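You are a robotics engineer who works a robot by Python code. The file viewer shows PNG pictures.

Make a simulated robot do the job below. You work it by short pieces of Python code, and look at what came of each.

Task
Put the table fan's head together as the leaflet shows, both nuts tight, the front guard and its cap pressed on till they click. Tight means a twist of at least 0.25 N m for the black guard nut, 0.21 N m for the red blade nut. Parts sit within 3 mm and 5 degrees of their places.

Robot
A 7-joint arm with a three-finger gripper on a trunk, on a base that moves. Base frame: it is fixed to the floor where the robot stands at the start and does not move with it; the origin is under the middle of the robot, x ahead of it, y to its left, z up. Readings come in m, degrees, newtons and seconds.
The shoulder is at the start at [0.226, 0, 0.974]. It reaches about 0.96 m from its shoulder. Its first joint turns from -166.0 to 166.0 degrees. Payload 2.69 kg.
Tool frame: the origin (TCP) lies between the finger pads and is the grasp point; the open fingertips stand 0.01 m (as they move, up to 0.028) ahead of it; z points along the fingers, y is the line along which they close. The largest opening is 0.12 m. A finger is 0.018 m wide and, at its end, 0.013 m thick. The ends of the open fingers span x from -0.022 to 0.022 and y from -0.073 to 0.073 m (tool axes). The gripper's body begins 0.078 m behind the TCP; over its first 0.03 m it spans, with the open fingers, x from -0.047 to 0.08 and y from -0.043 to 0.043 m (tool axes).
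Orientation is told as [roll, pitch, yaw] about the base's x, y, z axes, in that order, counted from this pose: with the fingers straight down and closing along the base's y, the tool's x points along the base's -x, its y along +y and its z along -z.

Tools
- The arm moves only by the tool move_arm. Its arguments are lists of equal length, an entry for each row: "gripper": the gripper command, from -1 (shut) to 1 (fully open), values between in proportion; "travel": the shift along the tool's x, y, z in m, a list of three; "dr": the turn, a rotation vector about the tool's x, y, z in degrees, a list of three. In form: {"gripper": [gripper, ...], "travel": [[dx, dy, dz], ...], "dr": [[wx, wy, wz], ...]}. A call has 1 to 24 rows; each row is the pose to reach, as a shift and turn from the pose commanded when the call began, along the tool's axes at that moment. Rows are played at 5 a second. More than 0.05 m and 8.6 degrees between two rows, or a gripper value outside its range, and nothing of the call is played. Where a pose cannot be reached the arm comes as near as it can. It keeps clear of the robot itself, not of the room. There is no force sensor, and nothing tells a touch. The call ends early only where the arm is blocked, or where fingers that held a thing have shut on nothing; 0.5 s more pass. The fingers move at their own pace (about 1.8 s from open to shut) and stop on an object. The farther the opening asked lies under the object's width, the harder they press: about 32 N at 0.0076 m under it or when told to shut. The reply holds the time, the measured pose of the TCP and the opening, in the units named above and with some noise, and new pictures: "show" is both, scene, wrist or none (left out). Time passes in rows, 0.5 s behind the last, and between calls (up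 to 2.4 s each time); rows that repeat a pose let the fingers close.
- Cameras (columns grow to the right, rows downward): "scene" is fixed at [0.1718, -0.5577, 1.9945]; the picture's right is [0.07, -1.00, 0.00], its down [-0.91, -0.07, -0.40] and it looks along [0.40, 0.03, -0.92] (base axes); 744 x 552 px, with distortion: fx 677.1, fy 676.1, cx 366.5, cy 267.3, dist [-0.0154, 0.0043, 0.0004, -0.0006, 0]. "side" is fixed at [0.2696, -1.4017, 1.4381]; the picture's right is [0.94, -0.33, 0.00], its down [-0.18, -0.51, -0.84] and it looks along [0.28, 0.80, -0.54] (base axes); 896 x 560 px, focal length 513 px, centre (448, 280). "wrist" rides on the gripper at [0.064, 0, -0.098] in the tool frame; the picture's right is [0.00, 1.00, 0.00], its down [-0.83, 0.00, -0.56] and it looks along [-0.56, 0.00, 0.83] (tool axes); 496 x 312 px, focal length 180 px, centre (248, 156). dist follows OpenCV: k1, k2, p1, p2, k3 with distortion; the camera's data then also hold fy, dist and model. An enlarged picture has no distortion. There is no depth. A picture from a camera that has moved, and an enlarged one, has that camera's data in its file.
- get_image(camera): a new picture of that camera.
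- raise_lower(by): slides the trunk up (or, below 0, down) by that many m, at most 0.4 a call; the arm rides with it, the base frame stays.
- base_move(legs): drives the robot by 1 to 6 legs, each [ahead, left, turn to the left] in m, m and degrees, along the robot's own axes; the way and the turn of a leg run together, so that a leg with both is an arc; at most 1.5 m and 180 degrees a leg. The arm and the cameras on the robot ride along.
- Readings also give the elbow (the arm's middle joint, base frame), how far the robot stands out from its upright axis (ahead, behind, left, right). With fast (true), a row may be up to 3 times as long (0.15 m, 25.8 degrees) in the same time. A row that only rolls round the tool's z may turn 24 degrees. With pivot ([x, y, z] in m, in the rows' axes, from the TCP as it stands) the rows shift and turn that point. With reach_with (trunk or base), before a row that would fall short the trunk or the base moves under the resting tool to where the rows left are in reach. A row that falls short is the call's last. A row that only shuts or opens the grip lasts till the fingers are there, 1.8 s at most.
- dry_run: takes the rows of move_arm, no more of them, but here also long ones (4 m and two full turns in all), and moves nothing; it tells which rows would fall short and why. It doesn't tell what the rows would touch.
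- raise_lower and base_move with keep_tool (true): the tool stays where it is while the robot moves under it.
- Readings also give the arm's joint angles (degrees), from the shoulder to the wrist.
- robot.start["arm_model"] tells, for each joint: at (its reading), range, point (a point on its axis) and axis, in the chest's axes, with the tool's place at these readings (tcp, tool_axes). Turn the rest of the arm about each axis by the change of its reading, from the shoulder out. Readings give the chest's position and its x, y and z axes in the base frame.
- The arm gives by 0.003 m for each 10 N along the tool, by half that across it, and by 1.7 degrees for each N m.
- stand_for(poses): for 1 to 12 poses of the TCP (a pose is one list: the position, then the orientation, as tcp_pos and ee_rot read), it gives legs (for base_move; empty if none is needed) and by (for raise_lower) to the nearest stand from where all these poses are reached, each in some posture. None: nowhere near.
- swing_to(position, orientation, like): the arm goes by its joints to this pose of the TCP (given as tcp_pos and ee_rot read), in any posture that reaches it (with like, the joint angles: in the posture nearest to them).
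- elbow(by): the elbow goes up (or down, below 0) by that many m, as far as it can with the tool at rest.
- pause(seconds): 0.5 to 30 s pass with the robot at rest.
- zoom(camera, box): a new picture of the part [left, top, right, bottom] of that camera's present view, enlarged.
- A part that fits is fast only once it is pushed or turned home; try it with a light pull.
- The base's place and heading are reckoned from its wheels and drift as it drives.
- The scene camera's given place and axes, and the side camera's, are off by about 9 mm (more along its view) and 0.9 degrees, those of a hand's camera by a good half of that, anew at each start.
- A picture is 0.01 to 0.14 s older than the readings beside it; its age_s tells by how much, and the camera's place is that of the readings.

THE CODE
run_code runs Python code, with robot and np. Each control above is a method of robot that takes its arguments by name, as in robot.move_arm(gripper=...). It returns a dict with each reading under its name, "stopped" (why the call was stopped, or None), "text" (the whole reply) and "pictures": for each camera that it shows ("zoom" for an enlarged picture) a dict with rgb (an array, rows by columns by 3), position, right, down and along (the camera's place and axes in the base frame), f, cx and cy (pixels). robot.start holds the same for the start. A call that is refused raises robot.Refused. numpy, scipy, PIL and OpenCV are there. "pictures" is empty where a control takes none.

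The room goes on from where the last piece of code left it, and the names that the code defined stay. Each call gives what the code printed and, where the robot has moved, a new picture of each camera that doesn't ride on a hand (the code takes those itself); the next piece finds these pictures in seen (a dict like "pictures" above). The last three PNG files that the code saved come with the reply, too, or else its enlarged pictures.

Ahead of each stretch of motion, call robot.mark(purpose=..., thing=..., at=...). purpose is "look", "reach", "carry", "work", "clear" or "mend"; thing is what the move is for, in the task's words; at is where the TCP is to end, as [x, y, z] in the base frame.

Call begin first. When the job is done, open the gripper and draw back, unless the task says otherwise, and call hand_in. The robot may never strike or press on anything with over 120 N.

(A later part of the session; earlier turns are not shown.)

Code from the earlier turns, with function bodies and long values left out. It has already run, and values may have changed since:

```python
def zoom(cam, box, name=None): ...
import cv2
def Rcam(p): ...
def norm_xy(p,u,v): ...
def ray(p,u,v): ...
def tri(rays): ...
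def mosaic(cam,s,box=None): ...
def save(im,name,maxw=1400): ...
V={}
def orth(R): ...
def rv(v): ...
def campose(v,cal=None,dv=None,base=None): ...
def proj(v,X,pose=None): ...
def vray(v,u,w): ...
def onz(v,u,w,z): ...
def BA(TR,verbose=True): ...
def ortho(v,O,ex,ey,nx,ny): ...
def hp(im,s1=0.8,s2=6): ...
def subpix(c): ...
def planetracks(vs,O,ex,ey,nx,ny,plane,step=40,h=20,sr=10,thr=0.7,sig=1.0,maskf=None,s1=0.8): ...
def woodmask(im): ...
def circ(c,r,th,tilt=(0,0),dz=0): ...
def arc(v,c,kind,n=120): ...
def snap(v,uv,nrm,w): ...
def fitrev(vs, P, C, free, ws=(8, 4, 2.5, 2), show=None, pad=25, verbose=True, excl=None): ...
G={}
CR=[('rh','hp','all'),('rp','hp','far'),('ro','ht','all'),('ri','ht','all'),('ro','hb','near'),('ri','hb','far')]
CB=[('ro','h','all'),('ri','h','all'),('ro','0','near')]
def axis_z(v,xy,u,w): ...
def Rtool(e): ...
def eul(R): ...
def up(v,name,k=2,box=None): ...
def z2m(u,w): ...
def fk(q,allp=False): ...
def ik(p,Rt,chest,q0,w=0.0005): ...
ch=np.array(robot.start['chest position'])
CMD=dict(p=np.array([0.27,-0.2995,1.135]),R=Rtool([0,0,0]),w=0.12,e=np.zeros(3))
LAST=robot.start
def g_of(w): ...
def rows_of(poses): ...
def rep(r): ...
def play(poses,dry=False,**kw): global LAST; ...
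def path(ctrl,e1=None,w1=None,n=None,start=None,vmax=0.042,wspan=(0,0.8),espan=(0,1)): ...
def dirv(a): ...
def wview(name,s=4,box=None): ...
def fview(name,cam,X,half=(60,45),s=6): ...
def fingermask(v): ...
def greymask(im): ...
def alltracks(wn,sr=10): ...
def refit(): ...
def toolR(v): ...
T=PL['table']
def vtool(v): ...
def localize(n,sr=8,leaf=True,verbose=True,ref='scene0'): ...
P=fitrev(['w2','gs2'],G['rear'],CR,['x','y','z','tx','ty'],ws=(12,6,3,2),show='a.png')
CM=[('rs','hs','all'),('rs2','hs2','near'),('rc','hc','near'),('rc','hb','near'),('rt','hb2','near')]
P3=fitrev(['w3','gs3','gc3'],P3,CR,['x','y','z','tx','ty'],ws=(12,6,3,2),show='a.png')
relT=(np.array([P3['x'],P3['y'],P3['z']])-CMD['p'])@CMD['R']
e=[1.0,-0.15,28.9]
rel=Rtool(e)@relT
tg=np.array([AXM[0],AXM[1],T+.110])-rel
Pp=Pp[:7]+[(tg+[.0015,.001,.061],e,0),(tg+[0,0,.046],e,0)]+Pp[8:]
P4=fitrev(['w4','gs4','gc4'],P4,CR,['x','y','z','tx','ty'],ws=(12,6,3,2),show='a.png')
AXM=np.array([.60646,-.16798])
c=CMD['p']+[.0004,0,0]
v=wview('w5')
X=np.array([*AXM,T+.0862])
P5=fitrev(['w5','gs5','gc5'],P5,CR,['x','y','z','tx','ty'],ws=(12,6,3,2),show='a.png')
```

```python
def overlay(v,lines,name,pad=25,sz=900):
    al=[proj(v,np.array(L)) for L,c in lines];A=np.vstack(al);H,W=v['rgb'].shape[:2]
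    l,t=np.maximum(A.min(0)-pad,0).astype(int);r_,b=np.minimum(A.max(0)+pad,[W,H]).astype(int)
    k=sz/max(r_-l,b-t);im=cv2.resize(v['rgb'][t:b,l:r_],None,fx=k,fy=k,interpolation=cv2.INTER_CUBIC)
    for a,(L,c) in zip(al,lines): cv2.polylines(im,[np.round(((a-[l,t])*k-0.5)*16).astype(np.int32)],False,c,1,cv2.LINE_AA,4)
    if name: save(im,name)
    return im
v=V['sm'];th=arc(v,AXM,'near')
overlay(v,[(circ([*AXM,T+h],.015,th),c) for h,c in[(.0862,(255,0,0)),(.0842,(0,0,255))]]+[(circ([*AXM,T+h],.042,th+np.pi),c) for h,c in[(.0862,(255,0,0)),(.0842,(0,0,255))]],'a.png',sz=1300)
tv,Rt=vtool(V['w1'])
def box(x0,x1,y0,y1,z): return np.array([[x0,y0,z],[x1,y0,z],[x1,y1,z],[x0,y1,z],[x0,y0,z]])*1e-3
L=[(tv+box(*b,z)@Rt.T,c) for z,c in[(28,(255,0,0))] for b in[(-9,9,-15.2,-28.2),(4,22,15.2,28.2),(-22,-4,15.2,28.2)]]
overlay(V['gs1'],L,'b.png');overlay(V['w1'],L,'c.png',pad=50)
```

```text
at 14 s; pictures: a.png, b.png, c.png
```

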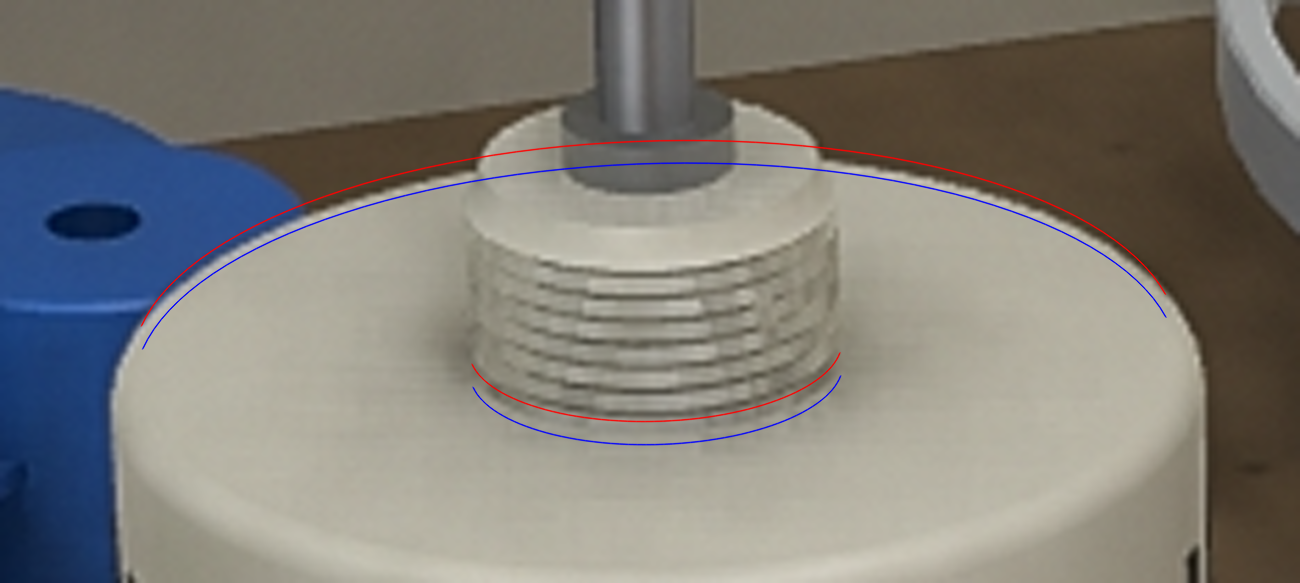

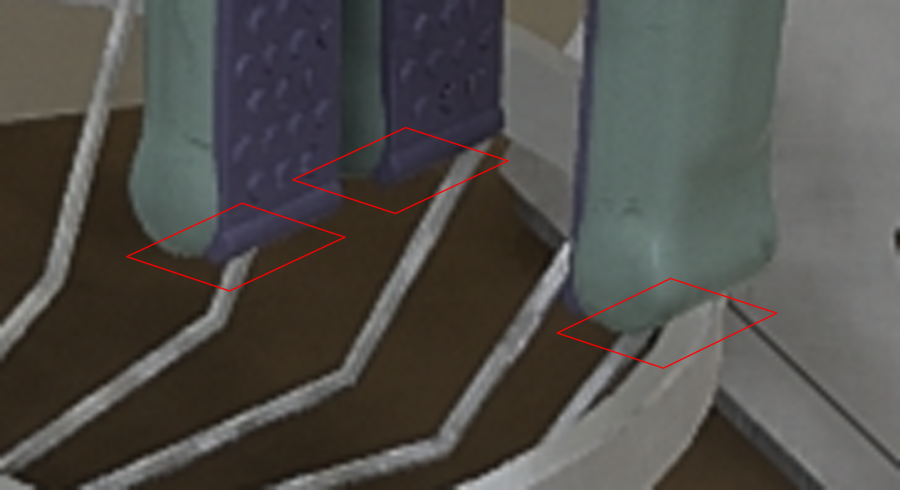

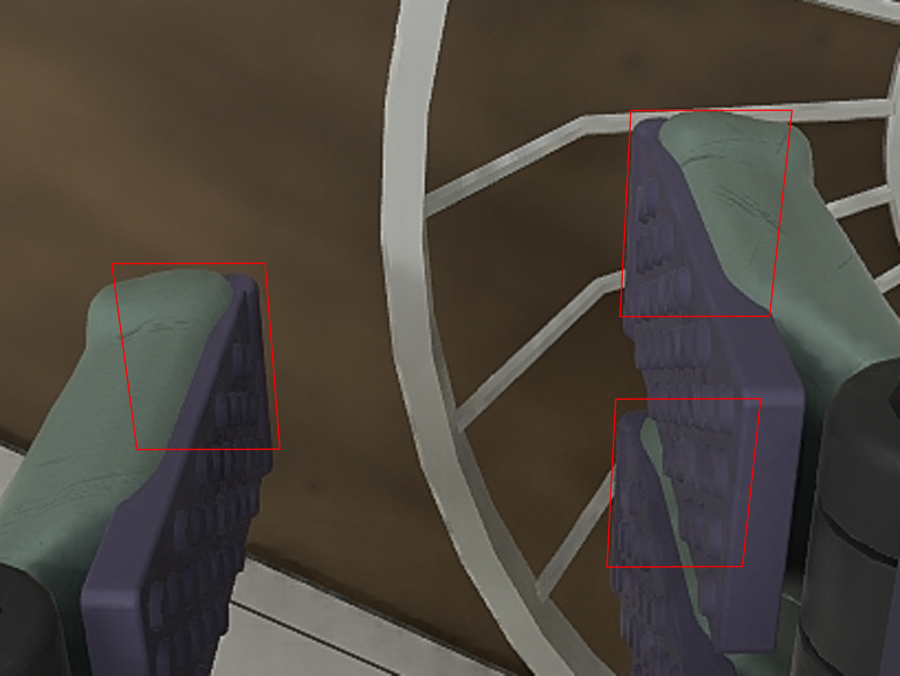

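```python
OFF=np.array([-.0012,-.0007,-.001])
c=CMD['p'].copy();nb=np.array([G['black']['x'],G['black']['y'],T+.0295])-OFF
robot.mark(purpose='clear',thing='rear guard',at=(c+[0,0,.04]).tolist())
Pa=[(c,e,.026),(c+[0,0,.012],e,.026),(c+[0,0,.036],e,.03)]
Pb=path([c+[-.01,-.015,.075],[nb[0],nb[1],1.0],nb+[0,0,.08],nb+[0,0,.025]],[0,0,165],.076,start=Pa[-1],espan=(0,.95))
print(len(Pb))
r=play(Pa+Pb,dry=True)
if 'every row is in reach' in r['text']:
    play(Pa)
    robot.mark(purpose='reach',thing='black guard nut',at=nb.tolist())
    play(Pb)
    v=wview('w6');localize('w6');save(v,'b.png')
    X=np.array([*AXM,T+.0853]);fview('gs6','side',X+[0,0,.02],(60,46));fview('gc6','scene',X+[0,0,.02],(75,65),5)
    P6=fitrev(['gs6','gc6'],P5,CR,['x','y','z','tx','ty'],ws=(6,3,2),show='a.png')
    _=fitrev(['w6'],G['black'],CB,['x','y'],ws=(6,3,2))
```

```text
21
24 rows every row is in reach
t 15.1 stopped None tcp [0.6549, -0.2512, 0.9756] [1.1, -0.2, 28.9] w 0.0298 
  err mm [-0.6  1.  -1.9] deg [0.11 0.   0.  ] q [-19.0, 111.6, 75.2, 91.2, 67.3, 104.4, 73.4] elbow [0.55, 0.0763, 1.1172] chest [0.126, -0.0009, 0.9746]
t 19.6 stopped None tcp [0.5465, -0.3524, 0.8587] [-0.2, 0.0, 164.9] w 0.0743 
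  err mm [-0.9 -0.   0.8] deg [ 0.19 -0.05 -0.1 ] q [-7.3, 108.1, 86.1, 105.6, 71.4, 88.9, -83.7] elbow [0.5679, 0.0063, 1.088] chest [0.126, -0.0009, 0.9748]
w6 pts 69 0 69 med 0.71 dv [-4.   -1.14  0.02] [-0.01  0.   -0.15] sd [0.1  0.05 0.11] 
  tool [ 0.5454 -0.3534  0.8571] [-5.0000e-02 -3.6000e-01  1.6483e+02] vis-cmd [-2.04 -1.06 -0.8 ] [ 0.15  0.33 -0.17] vis-read [-1.11 -1.02 -1.64]
{'x': 606.87, 'y': -168.43, 'z': 887.54, 'rh': 15.51, 'rp': 40.59, 'hp': 3.13, 'ro': 99.87, 'ri': 95.89, 'ht': 42.38, 'hb': 32.32, 'tx': -0.08, 'ty': 0.02} n 741 med 0.33
{'x': 546.15, 'y': -352.96, 'z': 802.35, 'ro': 26.1, 'ri': 15.55, 'h': 12.94, 'tx': 0.0, 'ty': 0.0} n 279 med 0.32
at 20 s; pictures: scene, side, b.png, a.png
```

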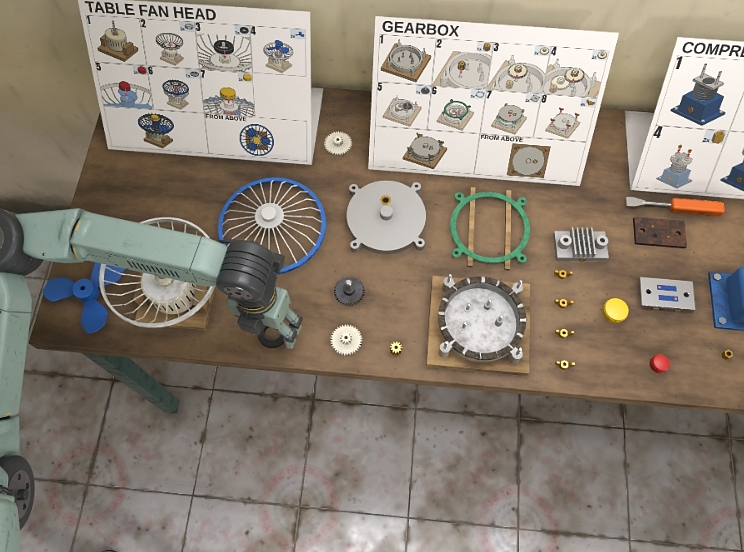

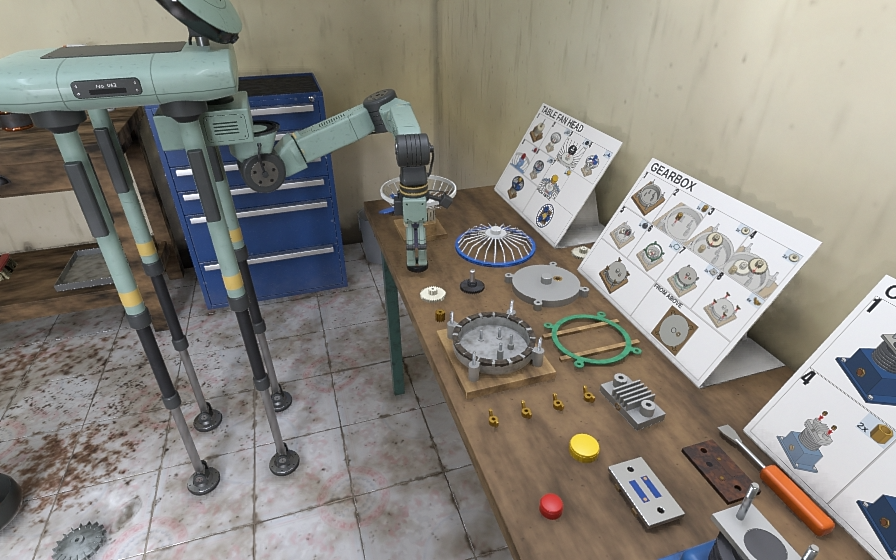

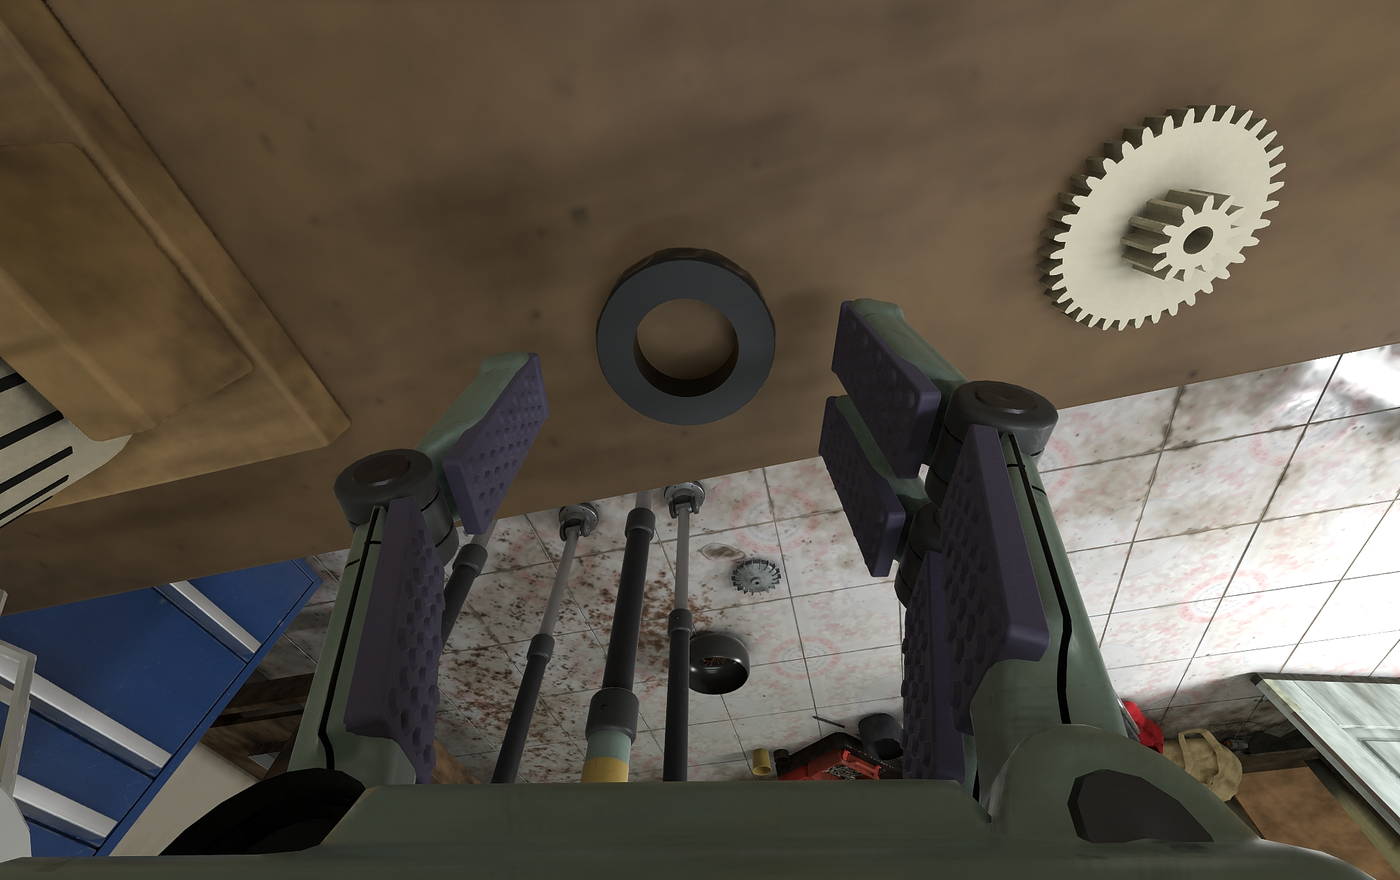

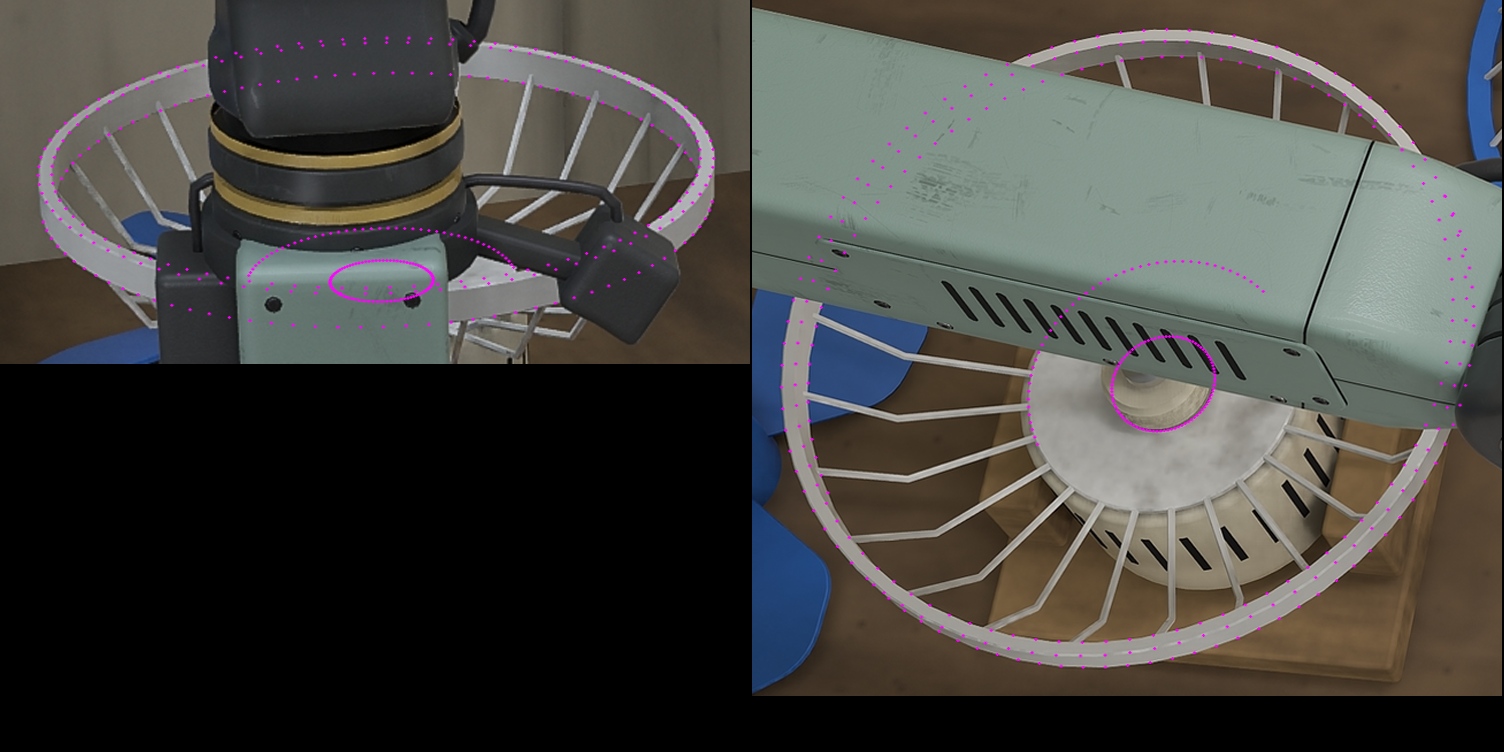

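```python
tg=CMD['p']+[.0007,.0004,-.025];e=[0,0,165]
Pp=path([tg],e,.066,n=4);Pp.append((tg,e,0.))
r=play(Pp)
v=wview('w7');localize('w7')
X=np.array([G['black']['x'],G['black']['y'],T]);fview('gs7','side',X+[0,0,.02],(60,46));fview('gc7','scene',X+[0,0,.02],(60,45))
N7=fitrev(['w7','gs7','gc7'],G['black'],CB,['x','y','z','tx','ty'],ws=(6,3,2),show='a.png',pad=50)
def intool(P,n,h=0):
    tv,Rt=vtool(V[n]);ax=rv([P['tx'],P['ty'],0])[:,2];a=(np.array([P['x'],P['y'],P['z']])+h*ax-tv)@Rt;print('in tool',(a*1e3).round(2),'axis deg',np.degrees(ax@Rt)[:2].round(2));return a
intool(N7,'w7')
```

```text
t 21.8 stopped None tcp [0.548, -0.3507, 0.8325] [-0.2, 0.0, 164.9] w 0.053 
  err mm [-0.1  1.3 -0.4] deg [ 0.19 -0.05 -0.1 ] q [-7.3, 106.5, 88.4, 106.9, 73.6, 86.9, -84.2] elbow [0.5748, 0.0067, 1.0771] chest [0.126, -0.0009, 0.9747]
w7 pts 66 0 66 med 0.69 dv [-3.29 -2.26  1.18] [ 0.15 -0.18 -0.12] sd [0.05 0.06 0.08] 
  tool [ 0.5456 -0.3527  0.8316] [-2.8000e-01 -1.6000e-01  1.6481e+02] vis-cmd [-2.49 -0.71 -1.3 ] [ 0.31  0.08 -0.19] vis-read [-2.35 -1.97 -0.95]
{'x': 546.86, 'y': -352.78, 'z': 802.33, 'ro': 26.1, 'ri': 15.55, 'h': 12.94, 'tx': -0.16, 'ty': -0.34} n 648 med 0.46
in tool [ 1.28 -0.06 29.22] axis deg [-0.53 -0.35]
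at 22 s; pictures: scene, side, a.png
```

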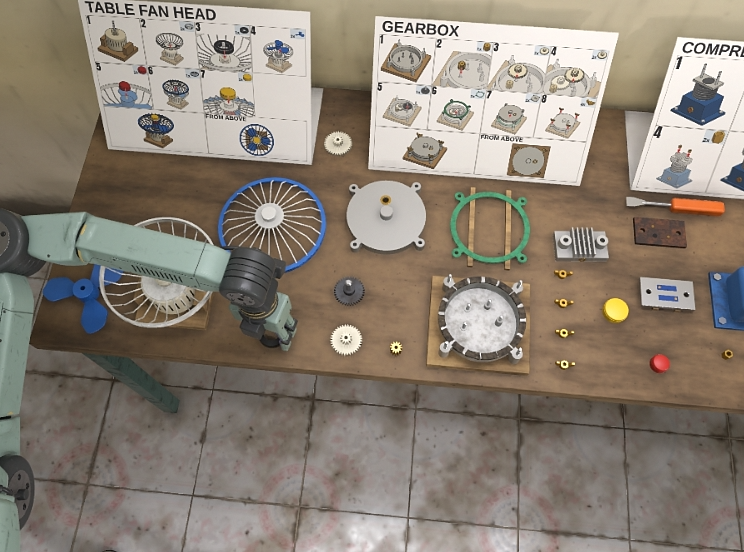

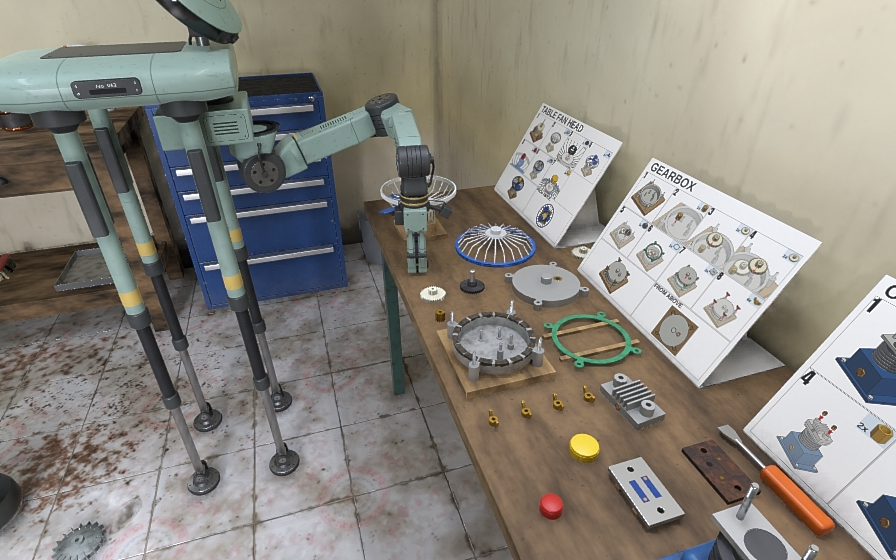

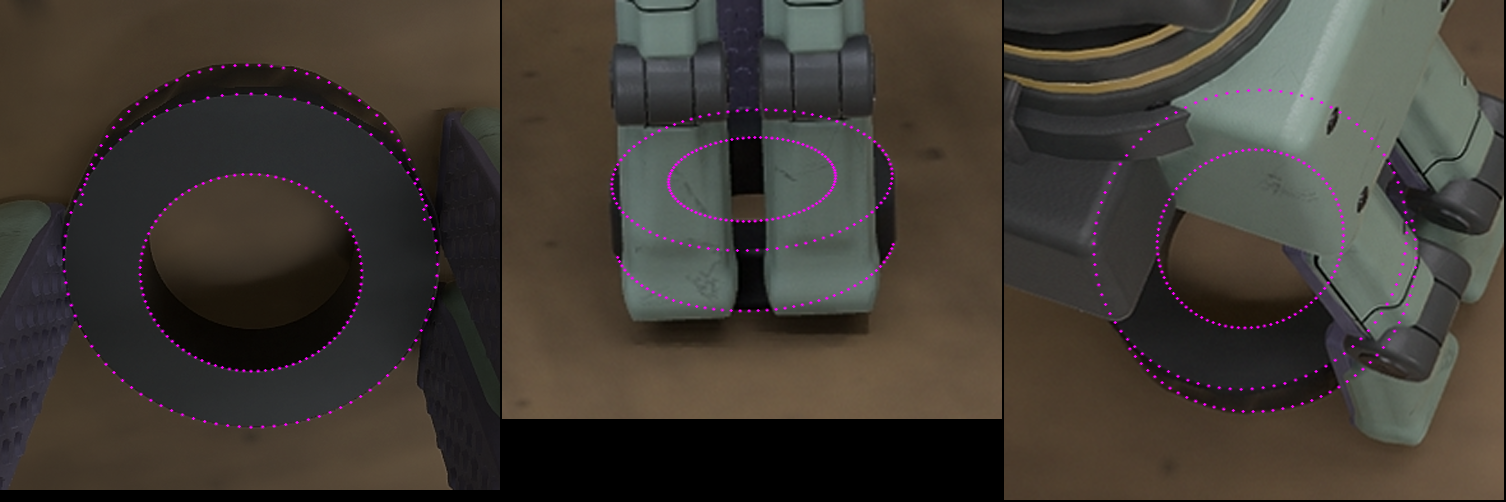

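```python
nT=intool(N7,'w7');OFF=np.array([-.002,-.0008,-.001])
q,_=ik(np.array([*AXM,.93]),Rtool([0,0,250]),ch,np.array(LAST['joint angles'])+[0,0,0,0,0,0,-70]);print(q.round(1))
e=[0,0,252];tg=np.array([*AXM,T+.108])-Rtool(e)@nT-OFF;c=CMD['p']
Pp=path([c+[0,0,.10],c+[0.005,.015,.178],tg+[0,0,.072],tg+[0,0,.045],tg],e,vmax=.03,espan=(.1,.85))
for p,ee,_ in Pp: print(((p-tg)*1e3+[0,0,108]).round(1),ee[2].round())
r=play(Pp,dry=True)
```

```text
in tool [ 1.28 -0.06 29.22] axis deg [-0.53 -0.35]
[ -37.3  109.2   72.5  112.8   65.4   97.7 -150.2]
[ -60.  -183.5    7.5] 165.0
[ -60.  -183.4   23.7] 165.0
[ -59.8 -183.    48.9] 167.0
[ -59.5 -182.1   75.9] 175.0
[ -59.  -180.5  102.8] 183.0
[ -58.  -177.7  129.6] 191.0
[ -55.2 -169.   154.6] 199.0
[ -48.3 -147.9  169.4] 206.0
[ -40.1 -123.   176.1] 214.0
[-31.8 -97.5 178.7] 222.0
[-23.4 -71.9 179.2] 230.0
[-15.1 -46.2 178.6] 237.0
[ -6.7 -20.6 176.3] 245.0
[ -0.    0.  164.7] 252.0
[  0.    0.  140.4] 252.0
[  0.   -0.  122.9] 252.0
[  0.    0.  112.1] 252.0
[  0.   0. 108.] 252.0
18 rows every row is in reach
at 22 s; pictures: scene, side
```

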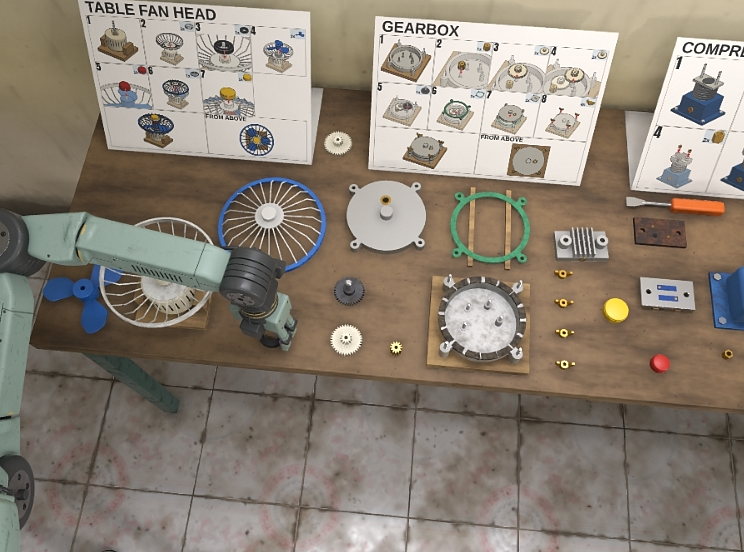

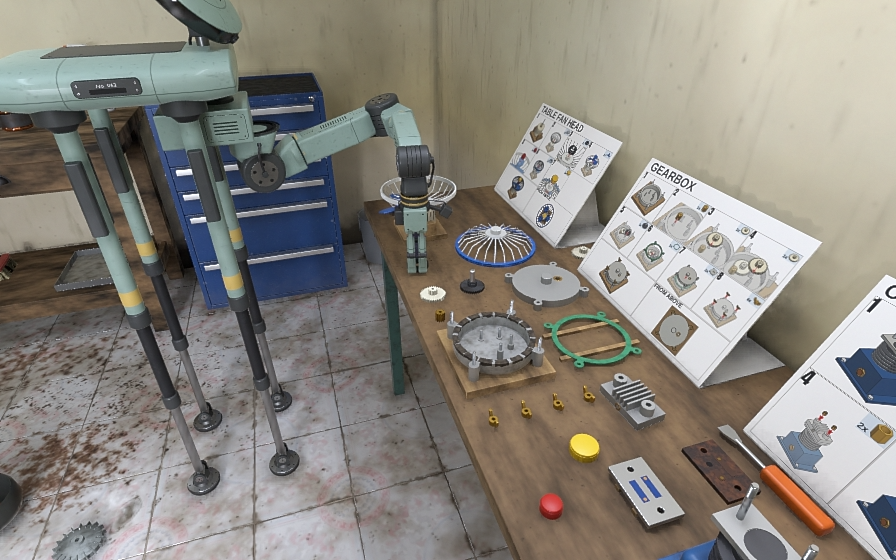

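```python
e=[0,0,258];tg=np.array([*AXM,T+.108])-Rtool(e)@nT-OFF
Pp=Pp[:13]+[(tg+[-.001,-.003,.062],[0,0,252],0),(tg+[0,0,.048],e,0),(tg+[0,0,.03],e,0),(tg+[0,0,.014],e,0),(tg+[0,0,.004],e,0),(tg,e,0)]
robot.mark(purpose='carry',thing='black guard nut',at=(tg-[0,0,.015]).tolist())
r=play(Pp)
def look(i,X,wh=(60,46)):
    wview(f'w{i}');localize(f'w{i}');fview(f'gs{i}','side',X,wh);fview(f'gc{i}','scene',X,(60,45));return [f'w{i}',f'gs{i}',f'gc{i}']
X=np.array([*AXM,T+.108]);vs=look(8,X+[0,0,.02])
N=dict(N7);N.update(x=X[0],y=X[1],z=X[2])
N8=fitrev(vs,N,CB,['x','y','z','tx','ty'],ws=(10,6,3,2),show='a.png',pad=50);intool(N8,'w8')
_=fitrev(['w8'],G['motor'],CM[:4],['x','y'],ws=(4,3,2),show='b.png',pad=90)
```

```text
t 26.0 stopped None tcp [0.608, -0.1685, 0.9414] [0.0, -0.1, -102.0] w 0.053 
  err mm [-0.3 -0.1  0.8] deg [-0.1   0.02  0.  ] q [-38.8, 115.3, 75.0, 111.6, 61.0, 93.4, -155.2] elbow [0.4975, 0.1756, 1.1374] chest [0.1261, -0.0009, 0.9745]
w8 pts 127 0 138 med 0.15 dv [-1.41 -3.98  0.81] [ 0.1   0.07 -0.05] sd [0.16 0.1  0.14] 
  tool [ 0.6066 -0.1695  0.9399] [-2.0000e-02 -1.6000e-01 -1.0193e+02] vis-cmd [-1.7  -1.05 -0.64] [-0.15  0.05  0.07] vis-read [-1.45 -0.99 -1.46]
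{'x': 606.74, 'y': -168.44, 'z': 910.56, 'ro': 26.1, 'ri': 15.55, 'h': 12.94, 'tx': -0.08, 'ty': -0.2} n 773 med 0.29
in tool [ 1.15 -0.03 29.38] axis deg [-0.12 -0.23]
{'x': 606.48, 'y': -167.91, 'z': 802.35, 'rs': 3.01, 'hs': 146.2, 'rs2': 3.8, 'hs2': 144.18, 'rc': 7.04, 'hc': 106.16, 'hb': 102.16, 'rt': 15.0, 'hb2': 99.1, 'tx': 0.0, 'ty': 0.0} n 284 med 0.15
at 26 s; pictures: scene, side, a.png, b.png
```

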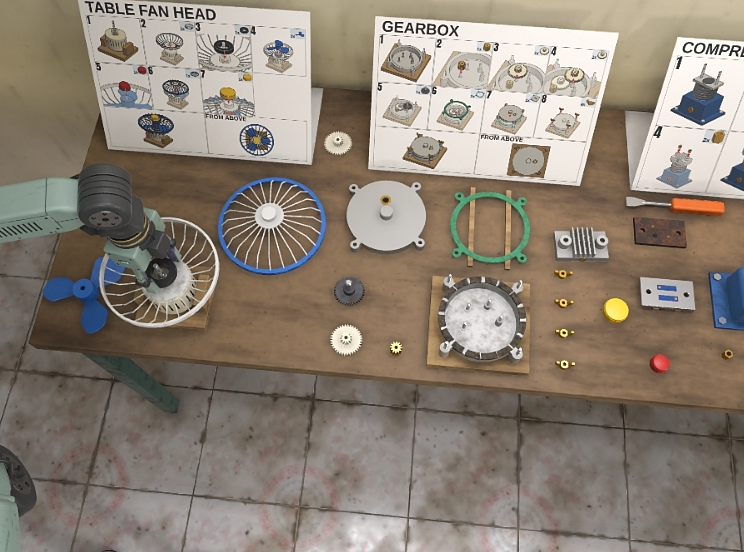

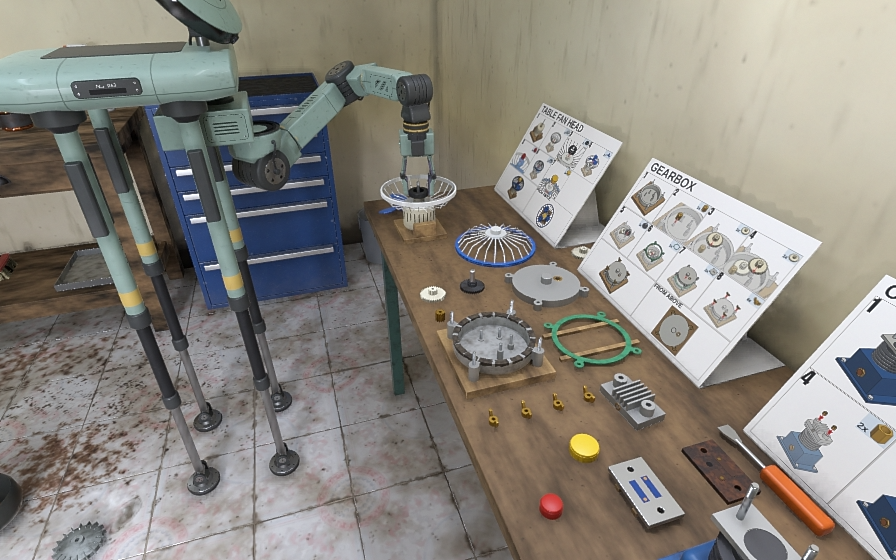

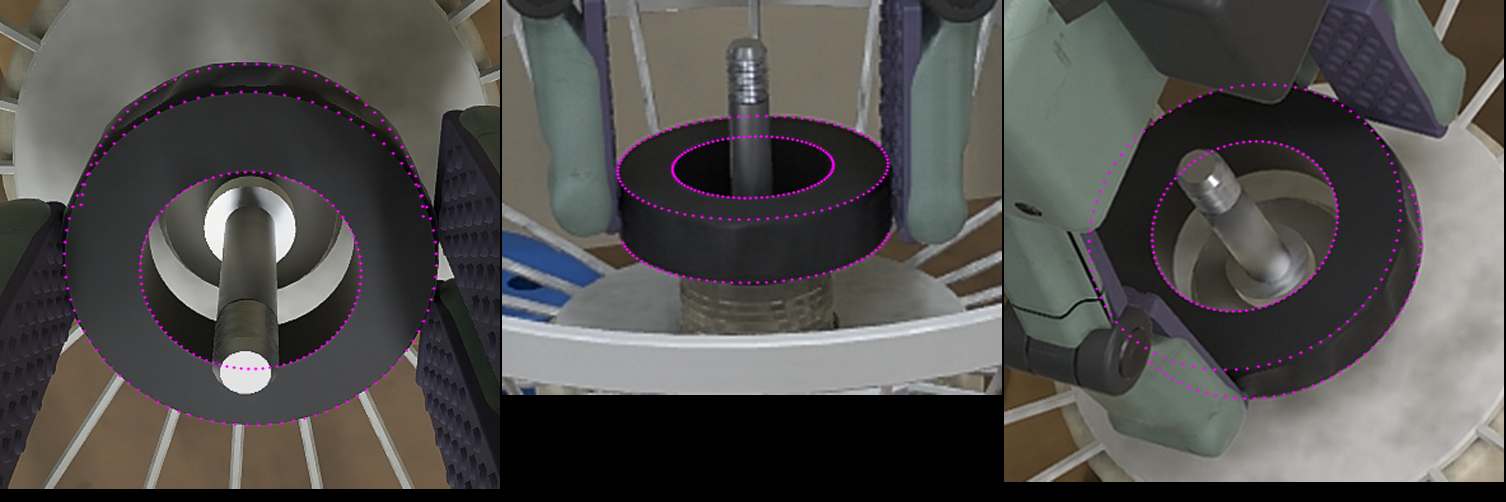

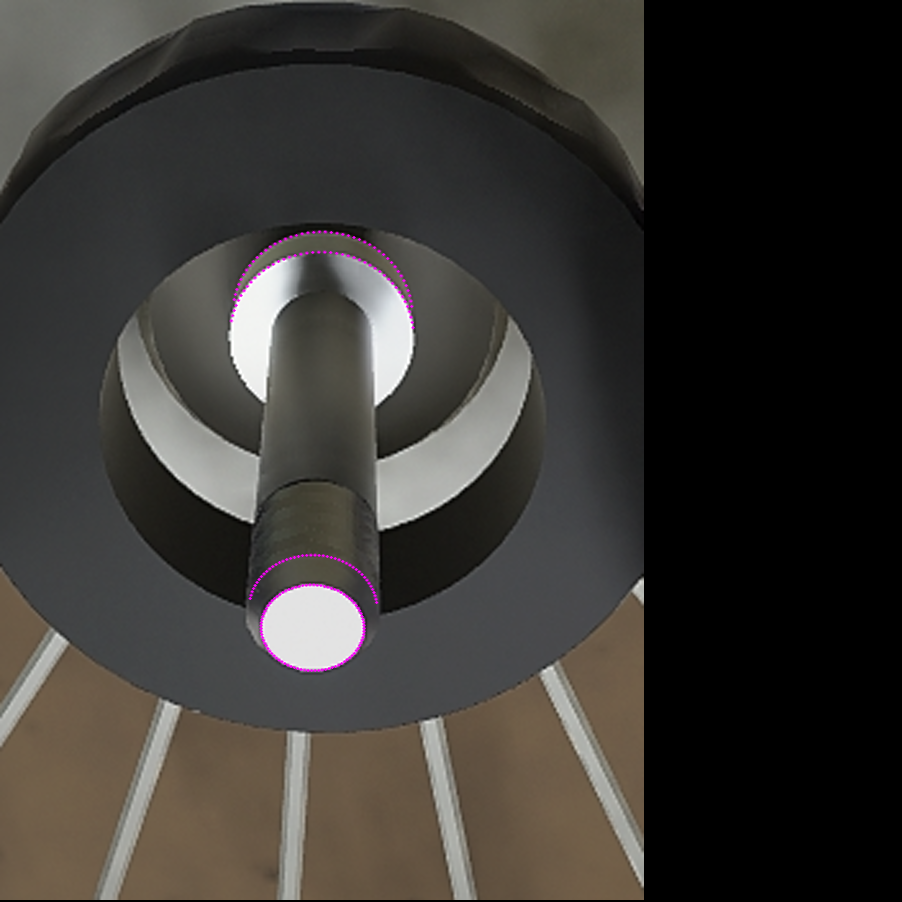

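```python
c=CMD['p']+[-.00027,.0005,0]
r=play([(c+[0,0,-d],e,0) for d in(.003,.007,.010,.013,.0152)])
X=np.array([*AXM,T+.093]);vs=look(9,X+[0,0,.02])
def held(Pm,n,aT):
    tv,Rt=vtool(V[n]);X=tv+Rt@aT;N=dict(Pm);N.update(x=X[0],y=X[1],z=X[2]);return N
nT=intool(N8,'w8')
N9=fitrev(vs,held(N8,'w9',nT),CB,['x','y','z','tx','ty'],ws=(6,3,2),show='a.png',pad=50);intool(N9,'w9');print('h',(N9['z']-T)*1e3)
_=fitrev(['w9'],G['motor'],CM[:4],['x','y','z'],ws=(4,3,2))
```

```text
t 27.3 stopped None tcp [0.6078, -0.1683, 0.9251] [-0.1, -0.1, -102.0] w 0.0526 
  err mm [-0.2 -0.4 -0.3] deg [-0.08  0.12 -0.  ] q [-38.8, 114.5, 76.4, 112.8, 62.2, 92.1, -155.6] elbow [0.5012, 0.1741, 1.1347] chest [0.1258, -0.0008, 0.9746]
w9 pts 114 0 121 med 0.15 dv [-1.37 -3.25  0.56] [ 0.12  0.09 -0.04] sd [0.15 0.08 0.11] 
  tool [ 0.6063 -0.1691  0.926 ] [-8.0000e-02 -1.3000e-01 -1.0195e+02] vis-cmd [-1.69 -1.18  0.6 ] [-0.11  0.1   0.05] vis-read [-1.51 -0.82  0.87]
in tool [ 1.15 -0.03 29.38] axis deg [-0.12 -0.23]
{'x': 606.45, 'y': -168.0, 'z': 896.5, 'ro': 26.1, 'ri': 15.55, 'h': 12.94, 'tx': 0.11, 'ty': -0.04} n 760 med 0.4
in tool [ 1.19 -0.04 29.47] axis deg [-0.25 -0.1 ]
h 94.14556647043004
{'x': 606.4, 'y': -167.97, 'z': 802.38, 'rs': 3.01, 'hs': 146.2, 'rs2': 3.8, 'hs2': 144.18, 'rc': 7.04, 'hc': 106.16, 'hb': 102.16, 'rt': 15.0, 'hb2': 99.1, 'tx': 0.0, 'ty': 0.0} n 289 med 0.13
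at 27 s; pictures: scene, side, a.png
```

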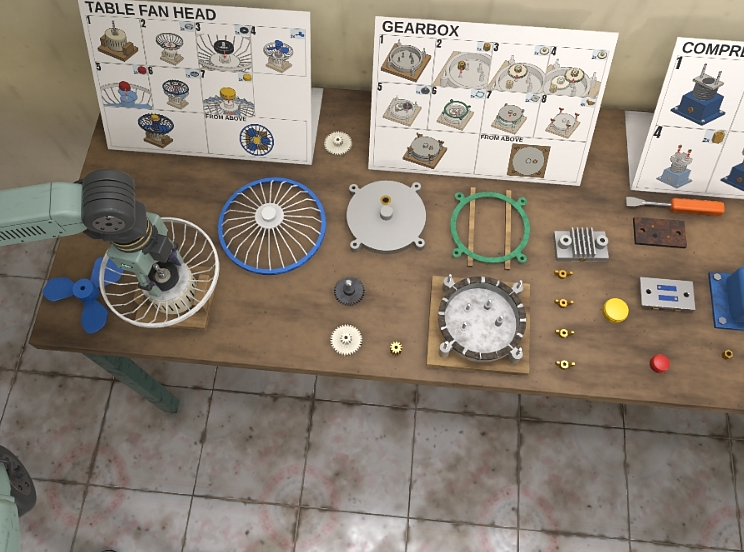

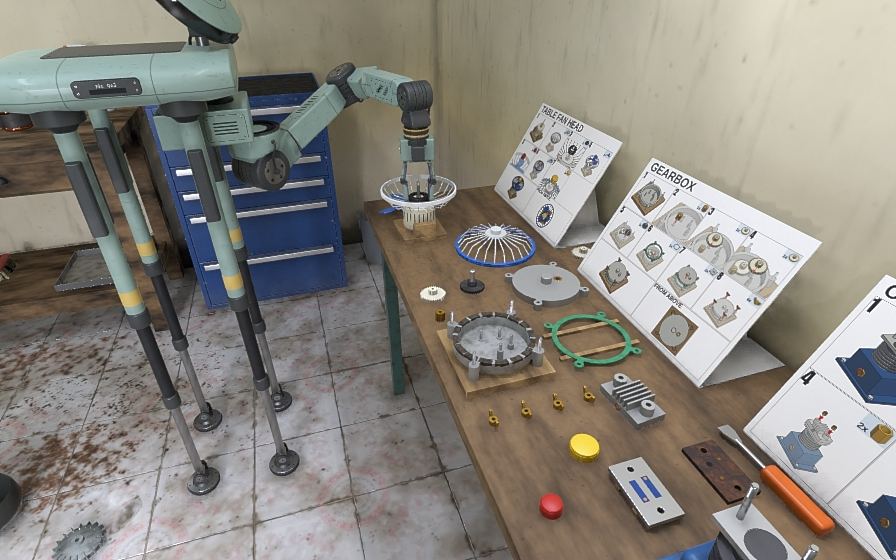

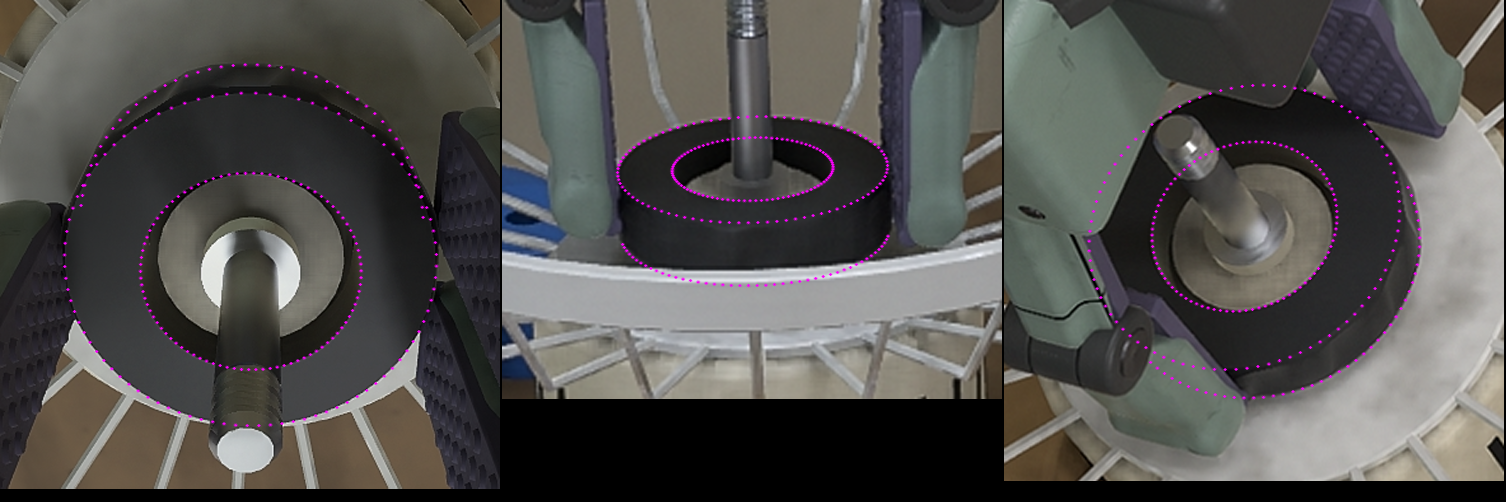

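```python
nT=np.array([.00119,-.00004,.0294]);OFF=np.array([-.0016,-.001,-.0008])
def onaxis(aT,h,yaw,w=0.):
    e=[0,0,yaw];return (np.array([*AXM,T+h])-Rtool(e)@aT-OFF,e,w)
def screw(aT,h0,h1,y1,step=16,w=0.):
    y0=CMD['e'][2];n=int(np.ceil(abs(y1-y0)/step))
    return [onaxis(aT,h0+(h1-h0)*s,y0+(y1-y0)*s,w) for s in np.arange(1,n+1)/n]
print(onaxis(nT,.093,258)[0]-CMD['p'])
robot.mark(purpose='work',thing='black guard nut',at=onaxis(nT,.0882,0)[0].tolist())
try:
    r=play(screw(nT,.0927,.0905,34))
except robot.Refused as ex:
    print('refused',ex);r=play(screw(nT,.0927,.0907,56,8.5))
def nutcheck(i,show='a.png'):
    X=np.array([*AXM,T+.11]);vs=look(i,X)
    M=fitrev([vs[0]],G['motor'],CM[:4],['x','y','z'],ws=(4,3,2),verbose=False);print('motor',np.round([M['x']*1e3,M['y']*1e3,(M['z']-T)*1e3],2))
    N=fitrev(vs,held(N8,vs[0],nT),CB,['x','y','z','tx','ty'],ws=(6,3,2),show=show,pad=50);intool(N,vs[0]);print('h',(N['z']-T)*1e3);return N
N10=nutcheck(10)
```

```text
[-0.0001329  -0.0002118   0.00017648]
t 30.6 stopped None tcp [0.6084, -0.1655, 0.9255] [-0.1, 0.3, 34.0] w 0.0526 
  err mm [-0.6  0.8  2.4] deg [-0.25  0.19  0.  ] q [-36.4, 105.6, 71.3, 112.8, 67.9, 100.3, 65.1] elbow [0.523, 0.1769, 1.0819] chest [0.1259, -0.0008, 0.9744]
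w10 pts 2 0 17 med 0.08 dv [0.84 1.5  1.01] [-0.   -0.04 -0.01] sd [0.26 0.5  0.71] 
  tool [ 0.6077 -0.1676  0.9247] [-0.06  0.1  33.96] vis-cmd [-1.35 -1.36  1.68] [-0.1   0.05 -0.04] vis-read [-0.73 -2.15 -0.76]
motor [ 6.0678e+02 -1.6845e+02 -2.0000e-02]
{'x': 606.52, 'y': -168.48, 'z': 895.44, 'ro': 26.1, 'ri': 15.55, 'h': 12.94, 'tx': -0.08, 'ty': 0.34} n 734 med 0.52
in tool [ 1.37e+00 -2.00e-02  2.93e+01] axis deg [-0.23 -0.18]
h 93.08459945227699
at 31 s; pictures: scene, side, a.png
```

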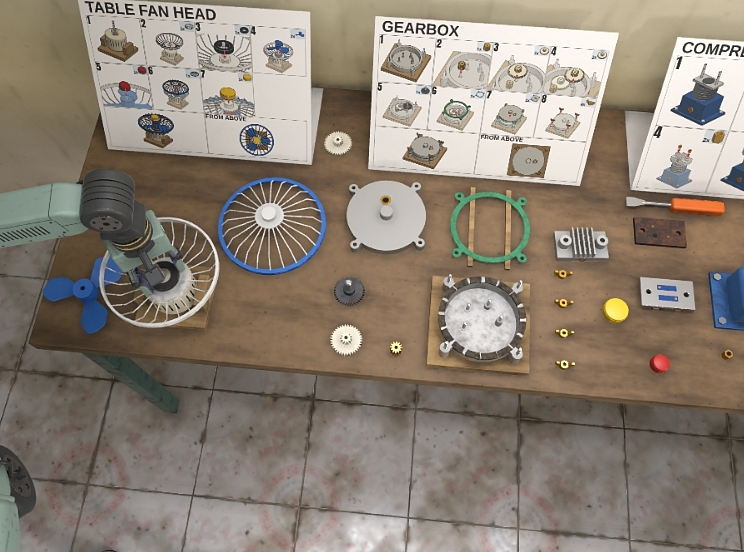

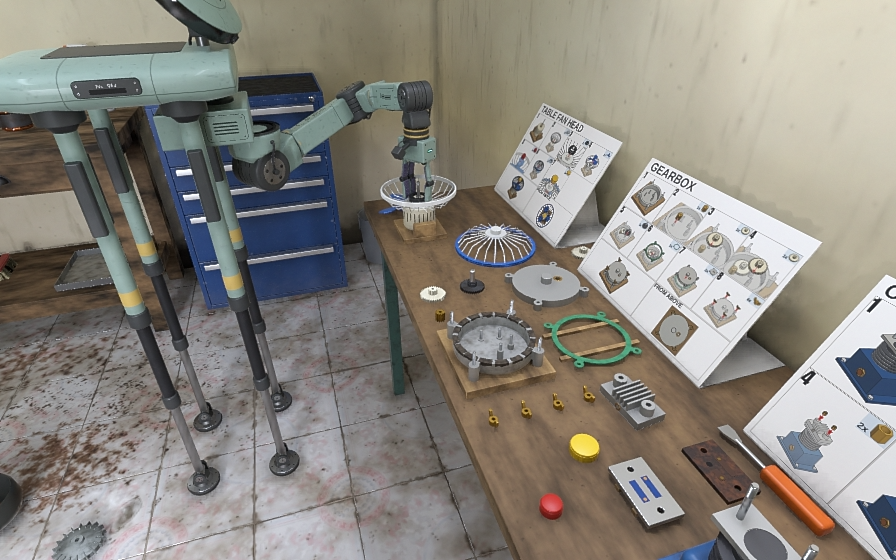

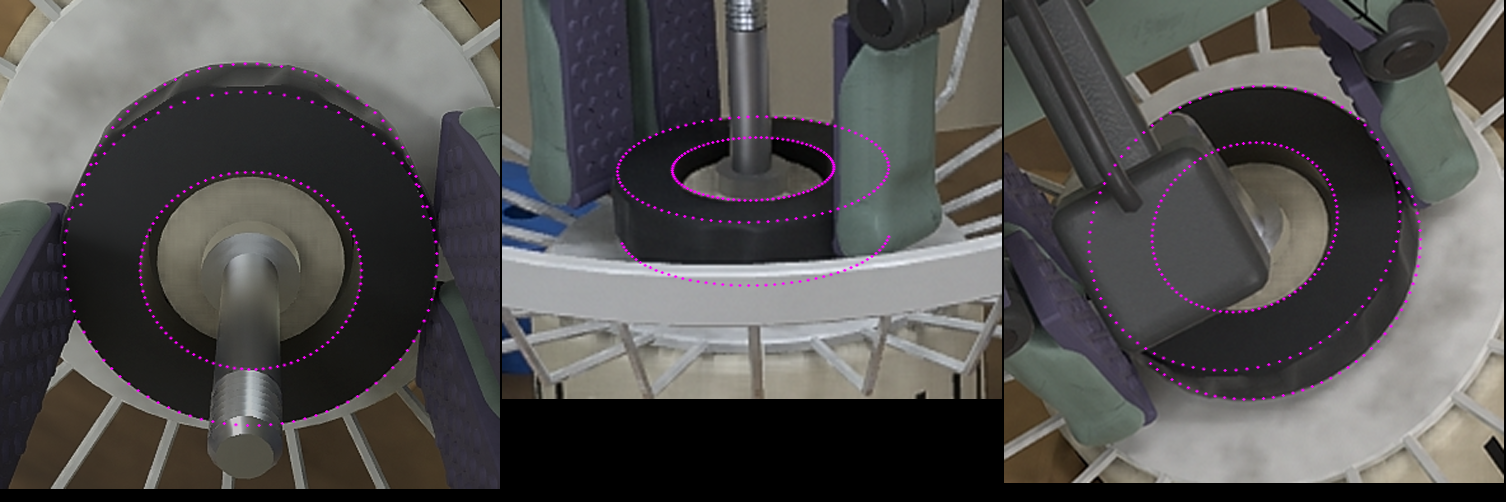

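```python
def basecheck(n,ref='gc6'):
    out=[]
    for X in [onz(V['cm'],160,480,T+.014),onz(V['cm'],570,515,T+.014),onz(V['cm'],380,495,T+.014)]:
        a=hp(ortho(V[ref],X+[.008,.008,0],[0,-.0003,0],[-.0003,0,0],54,54));b=hp(ortho(V[n],X+[.014,.014,0],[0,-.0003,0],[-.0003,0,0],94,94))
        c=cv2.matchTemplate(b,a,cv2.TM_CCOEFF_NORMED);j,i=np.unravel_index(c.argmax(),c.shape);out.append((round(-(j-20)*.3,1),round(-(i-20)*.3,1),round(float(c.max()),2)))
    print('cradle shift mm',[tuple(map(float,o)) for o in out])
fview('gcb','scene',[*AXM,T+.06],(62,62));basecheck('gcb')
r=play(screw(nT,.0908,.0912,-64,20))
aT=np.array([0,0,.031]);h=.0925
def regrip(aT,h,y1,wo):
    y0=CMD['e'][2];P=[(CMD['p'],CMD['e'],wo),onaxis(aT,h,y0+8,wo)];n=int(np.ceil((y1-y0-8)/23))
    P+=[onaxis(aT,h,y0+8+(y1-y0-8)*s,wo) for s in np.arange(1,n+1)/n];P.append(onaxis(aT,h,y1,0.));return P
r=play(regrip(aT,h,260,.064))
nT=aT;N11=nutcheck(11)
```

```text
cradle shift mm [(0.0, 0.0, 0.94), (0.0, 0.0, 0.95), (0.3, -0.6, 0.9)]
t 32.0 stopped None tcp [0.6087, -0.1677, 0.9247] [0.0, 0.0, -64.2] w 0.0526 
  err mm [0.1 0.3 0.9] deg [ 0.   0.  -0.2] q [-34.9, 102.6, 69.6, 112.8, 69.9, 103.4, 161.7] elbow [0.5327, 0.171, 1.0647] chest [0.1258, -0.0009, 0.9745]
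t 36.8 stopped None tcp [0.6079, -0.1658, 0.9256] [0.2, -0.1, -99.7] w 0.0522 
  err mm [-0.2  1.2 -1.1] deg [-0.13 -0.18  0.3 ] q [-38.4, 112.1, 74.9, 113.0, 63.9, 94.2, -158.8] elbow [0.5051, 0.1775, 1.1186] chest [0.126, -0.0009, 0.9742]
w11 pts 126 0 132 med 0.16 dv [-1.41 -3.98 -0.12] [ 0.05  0.1  -0.1 ] sd [0.18 0.1  0.14] 
  tool [ 0.6066 -0.1678  0.9253] [  0.15  -0.1  -99.86] vis-cmd [-1.5  -0.83 -1.37] [-0.12 -0.13  0.14] vis-read [-1.34 -2.01 -0.32]
motor [ 6.0646e+02 -1.6787e+02 -6.0000e-02]
{'x': 606.51, 'y': -167.89, 'z': 894.62, 'ro': 26.1, 'ri': 15.55, 'h': 12.94, 'tx': 0.04, 'ty': 0.02} n 742 med 0.38
in tool [-0.04 -0.11 30.66] axis deg [-0.13  0.18]
h 92.26907844609289
at 37 s; pictures: scene, side, a.png
```

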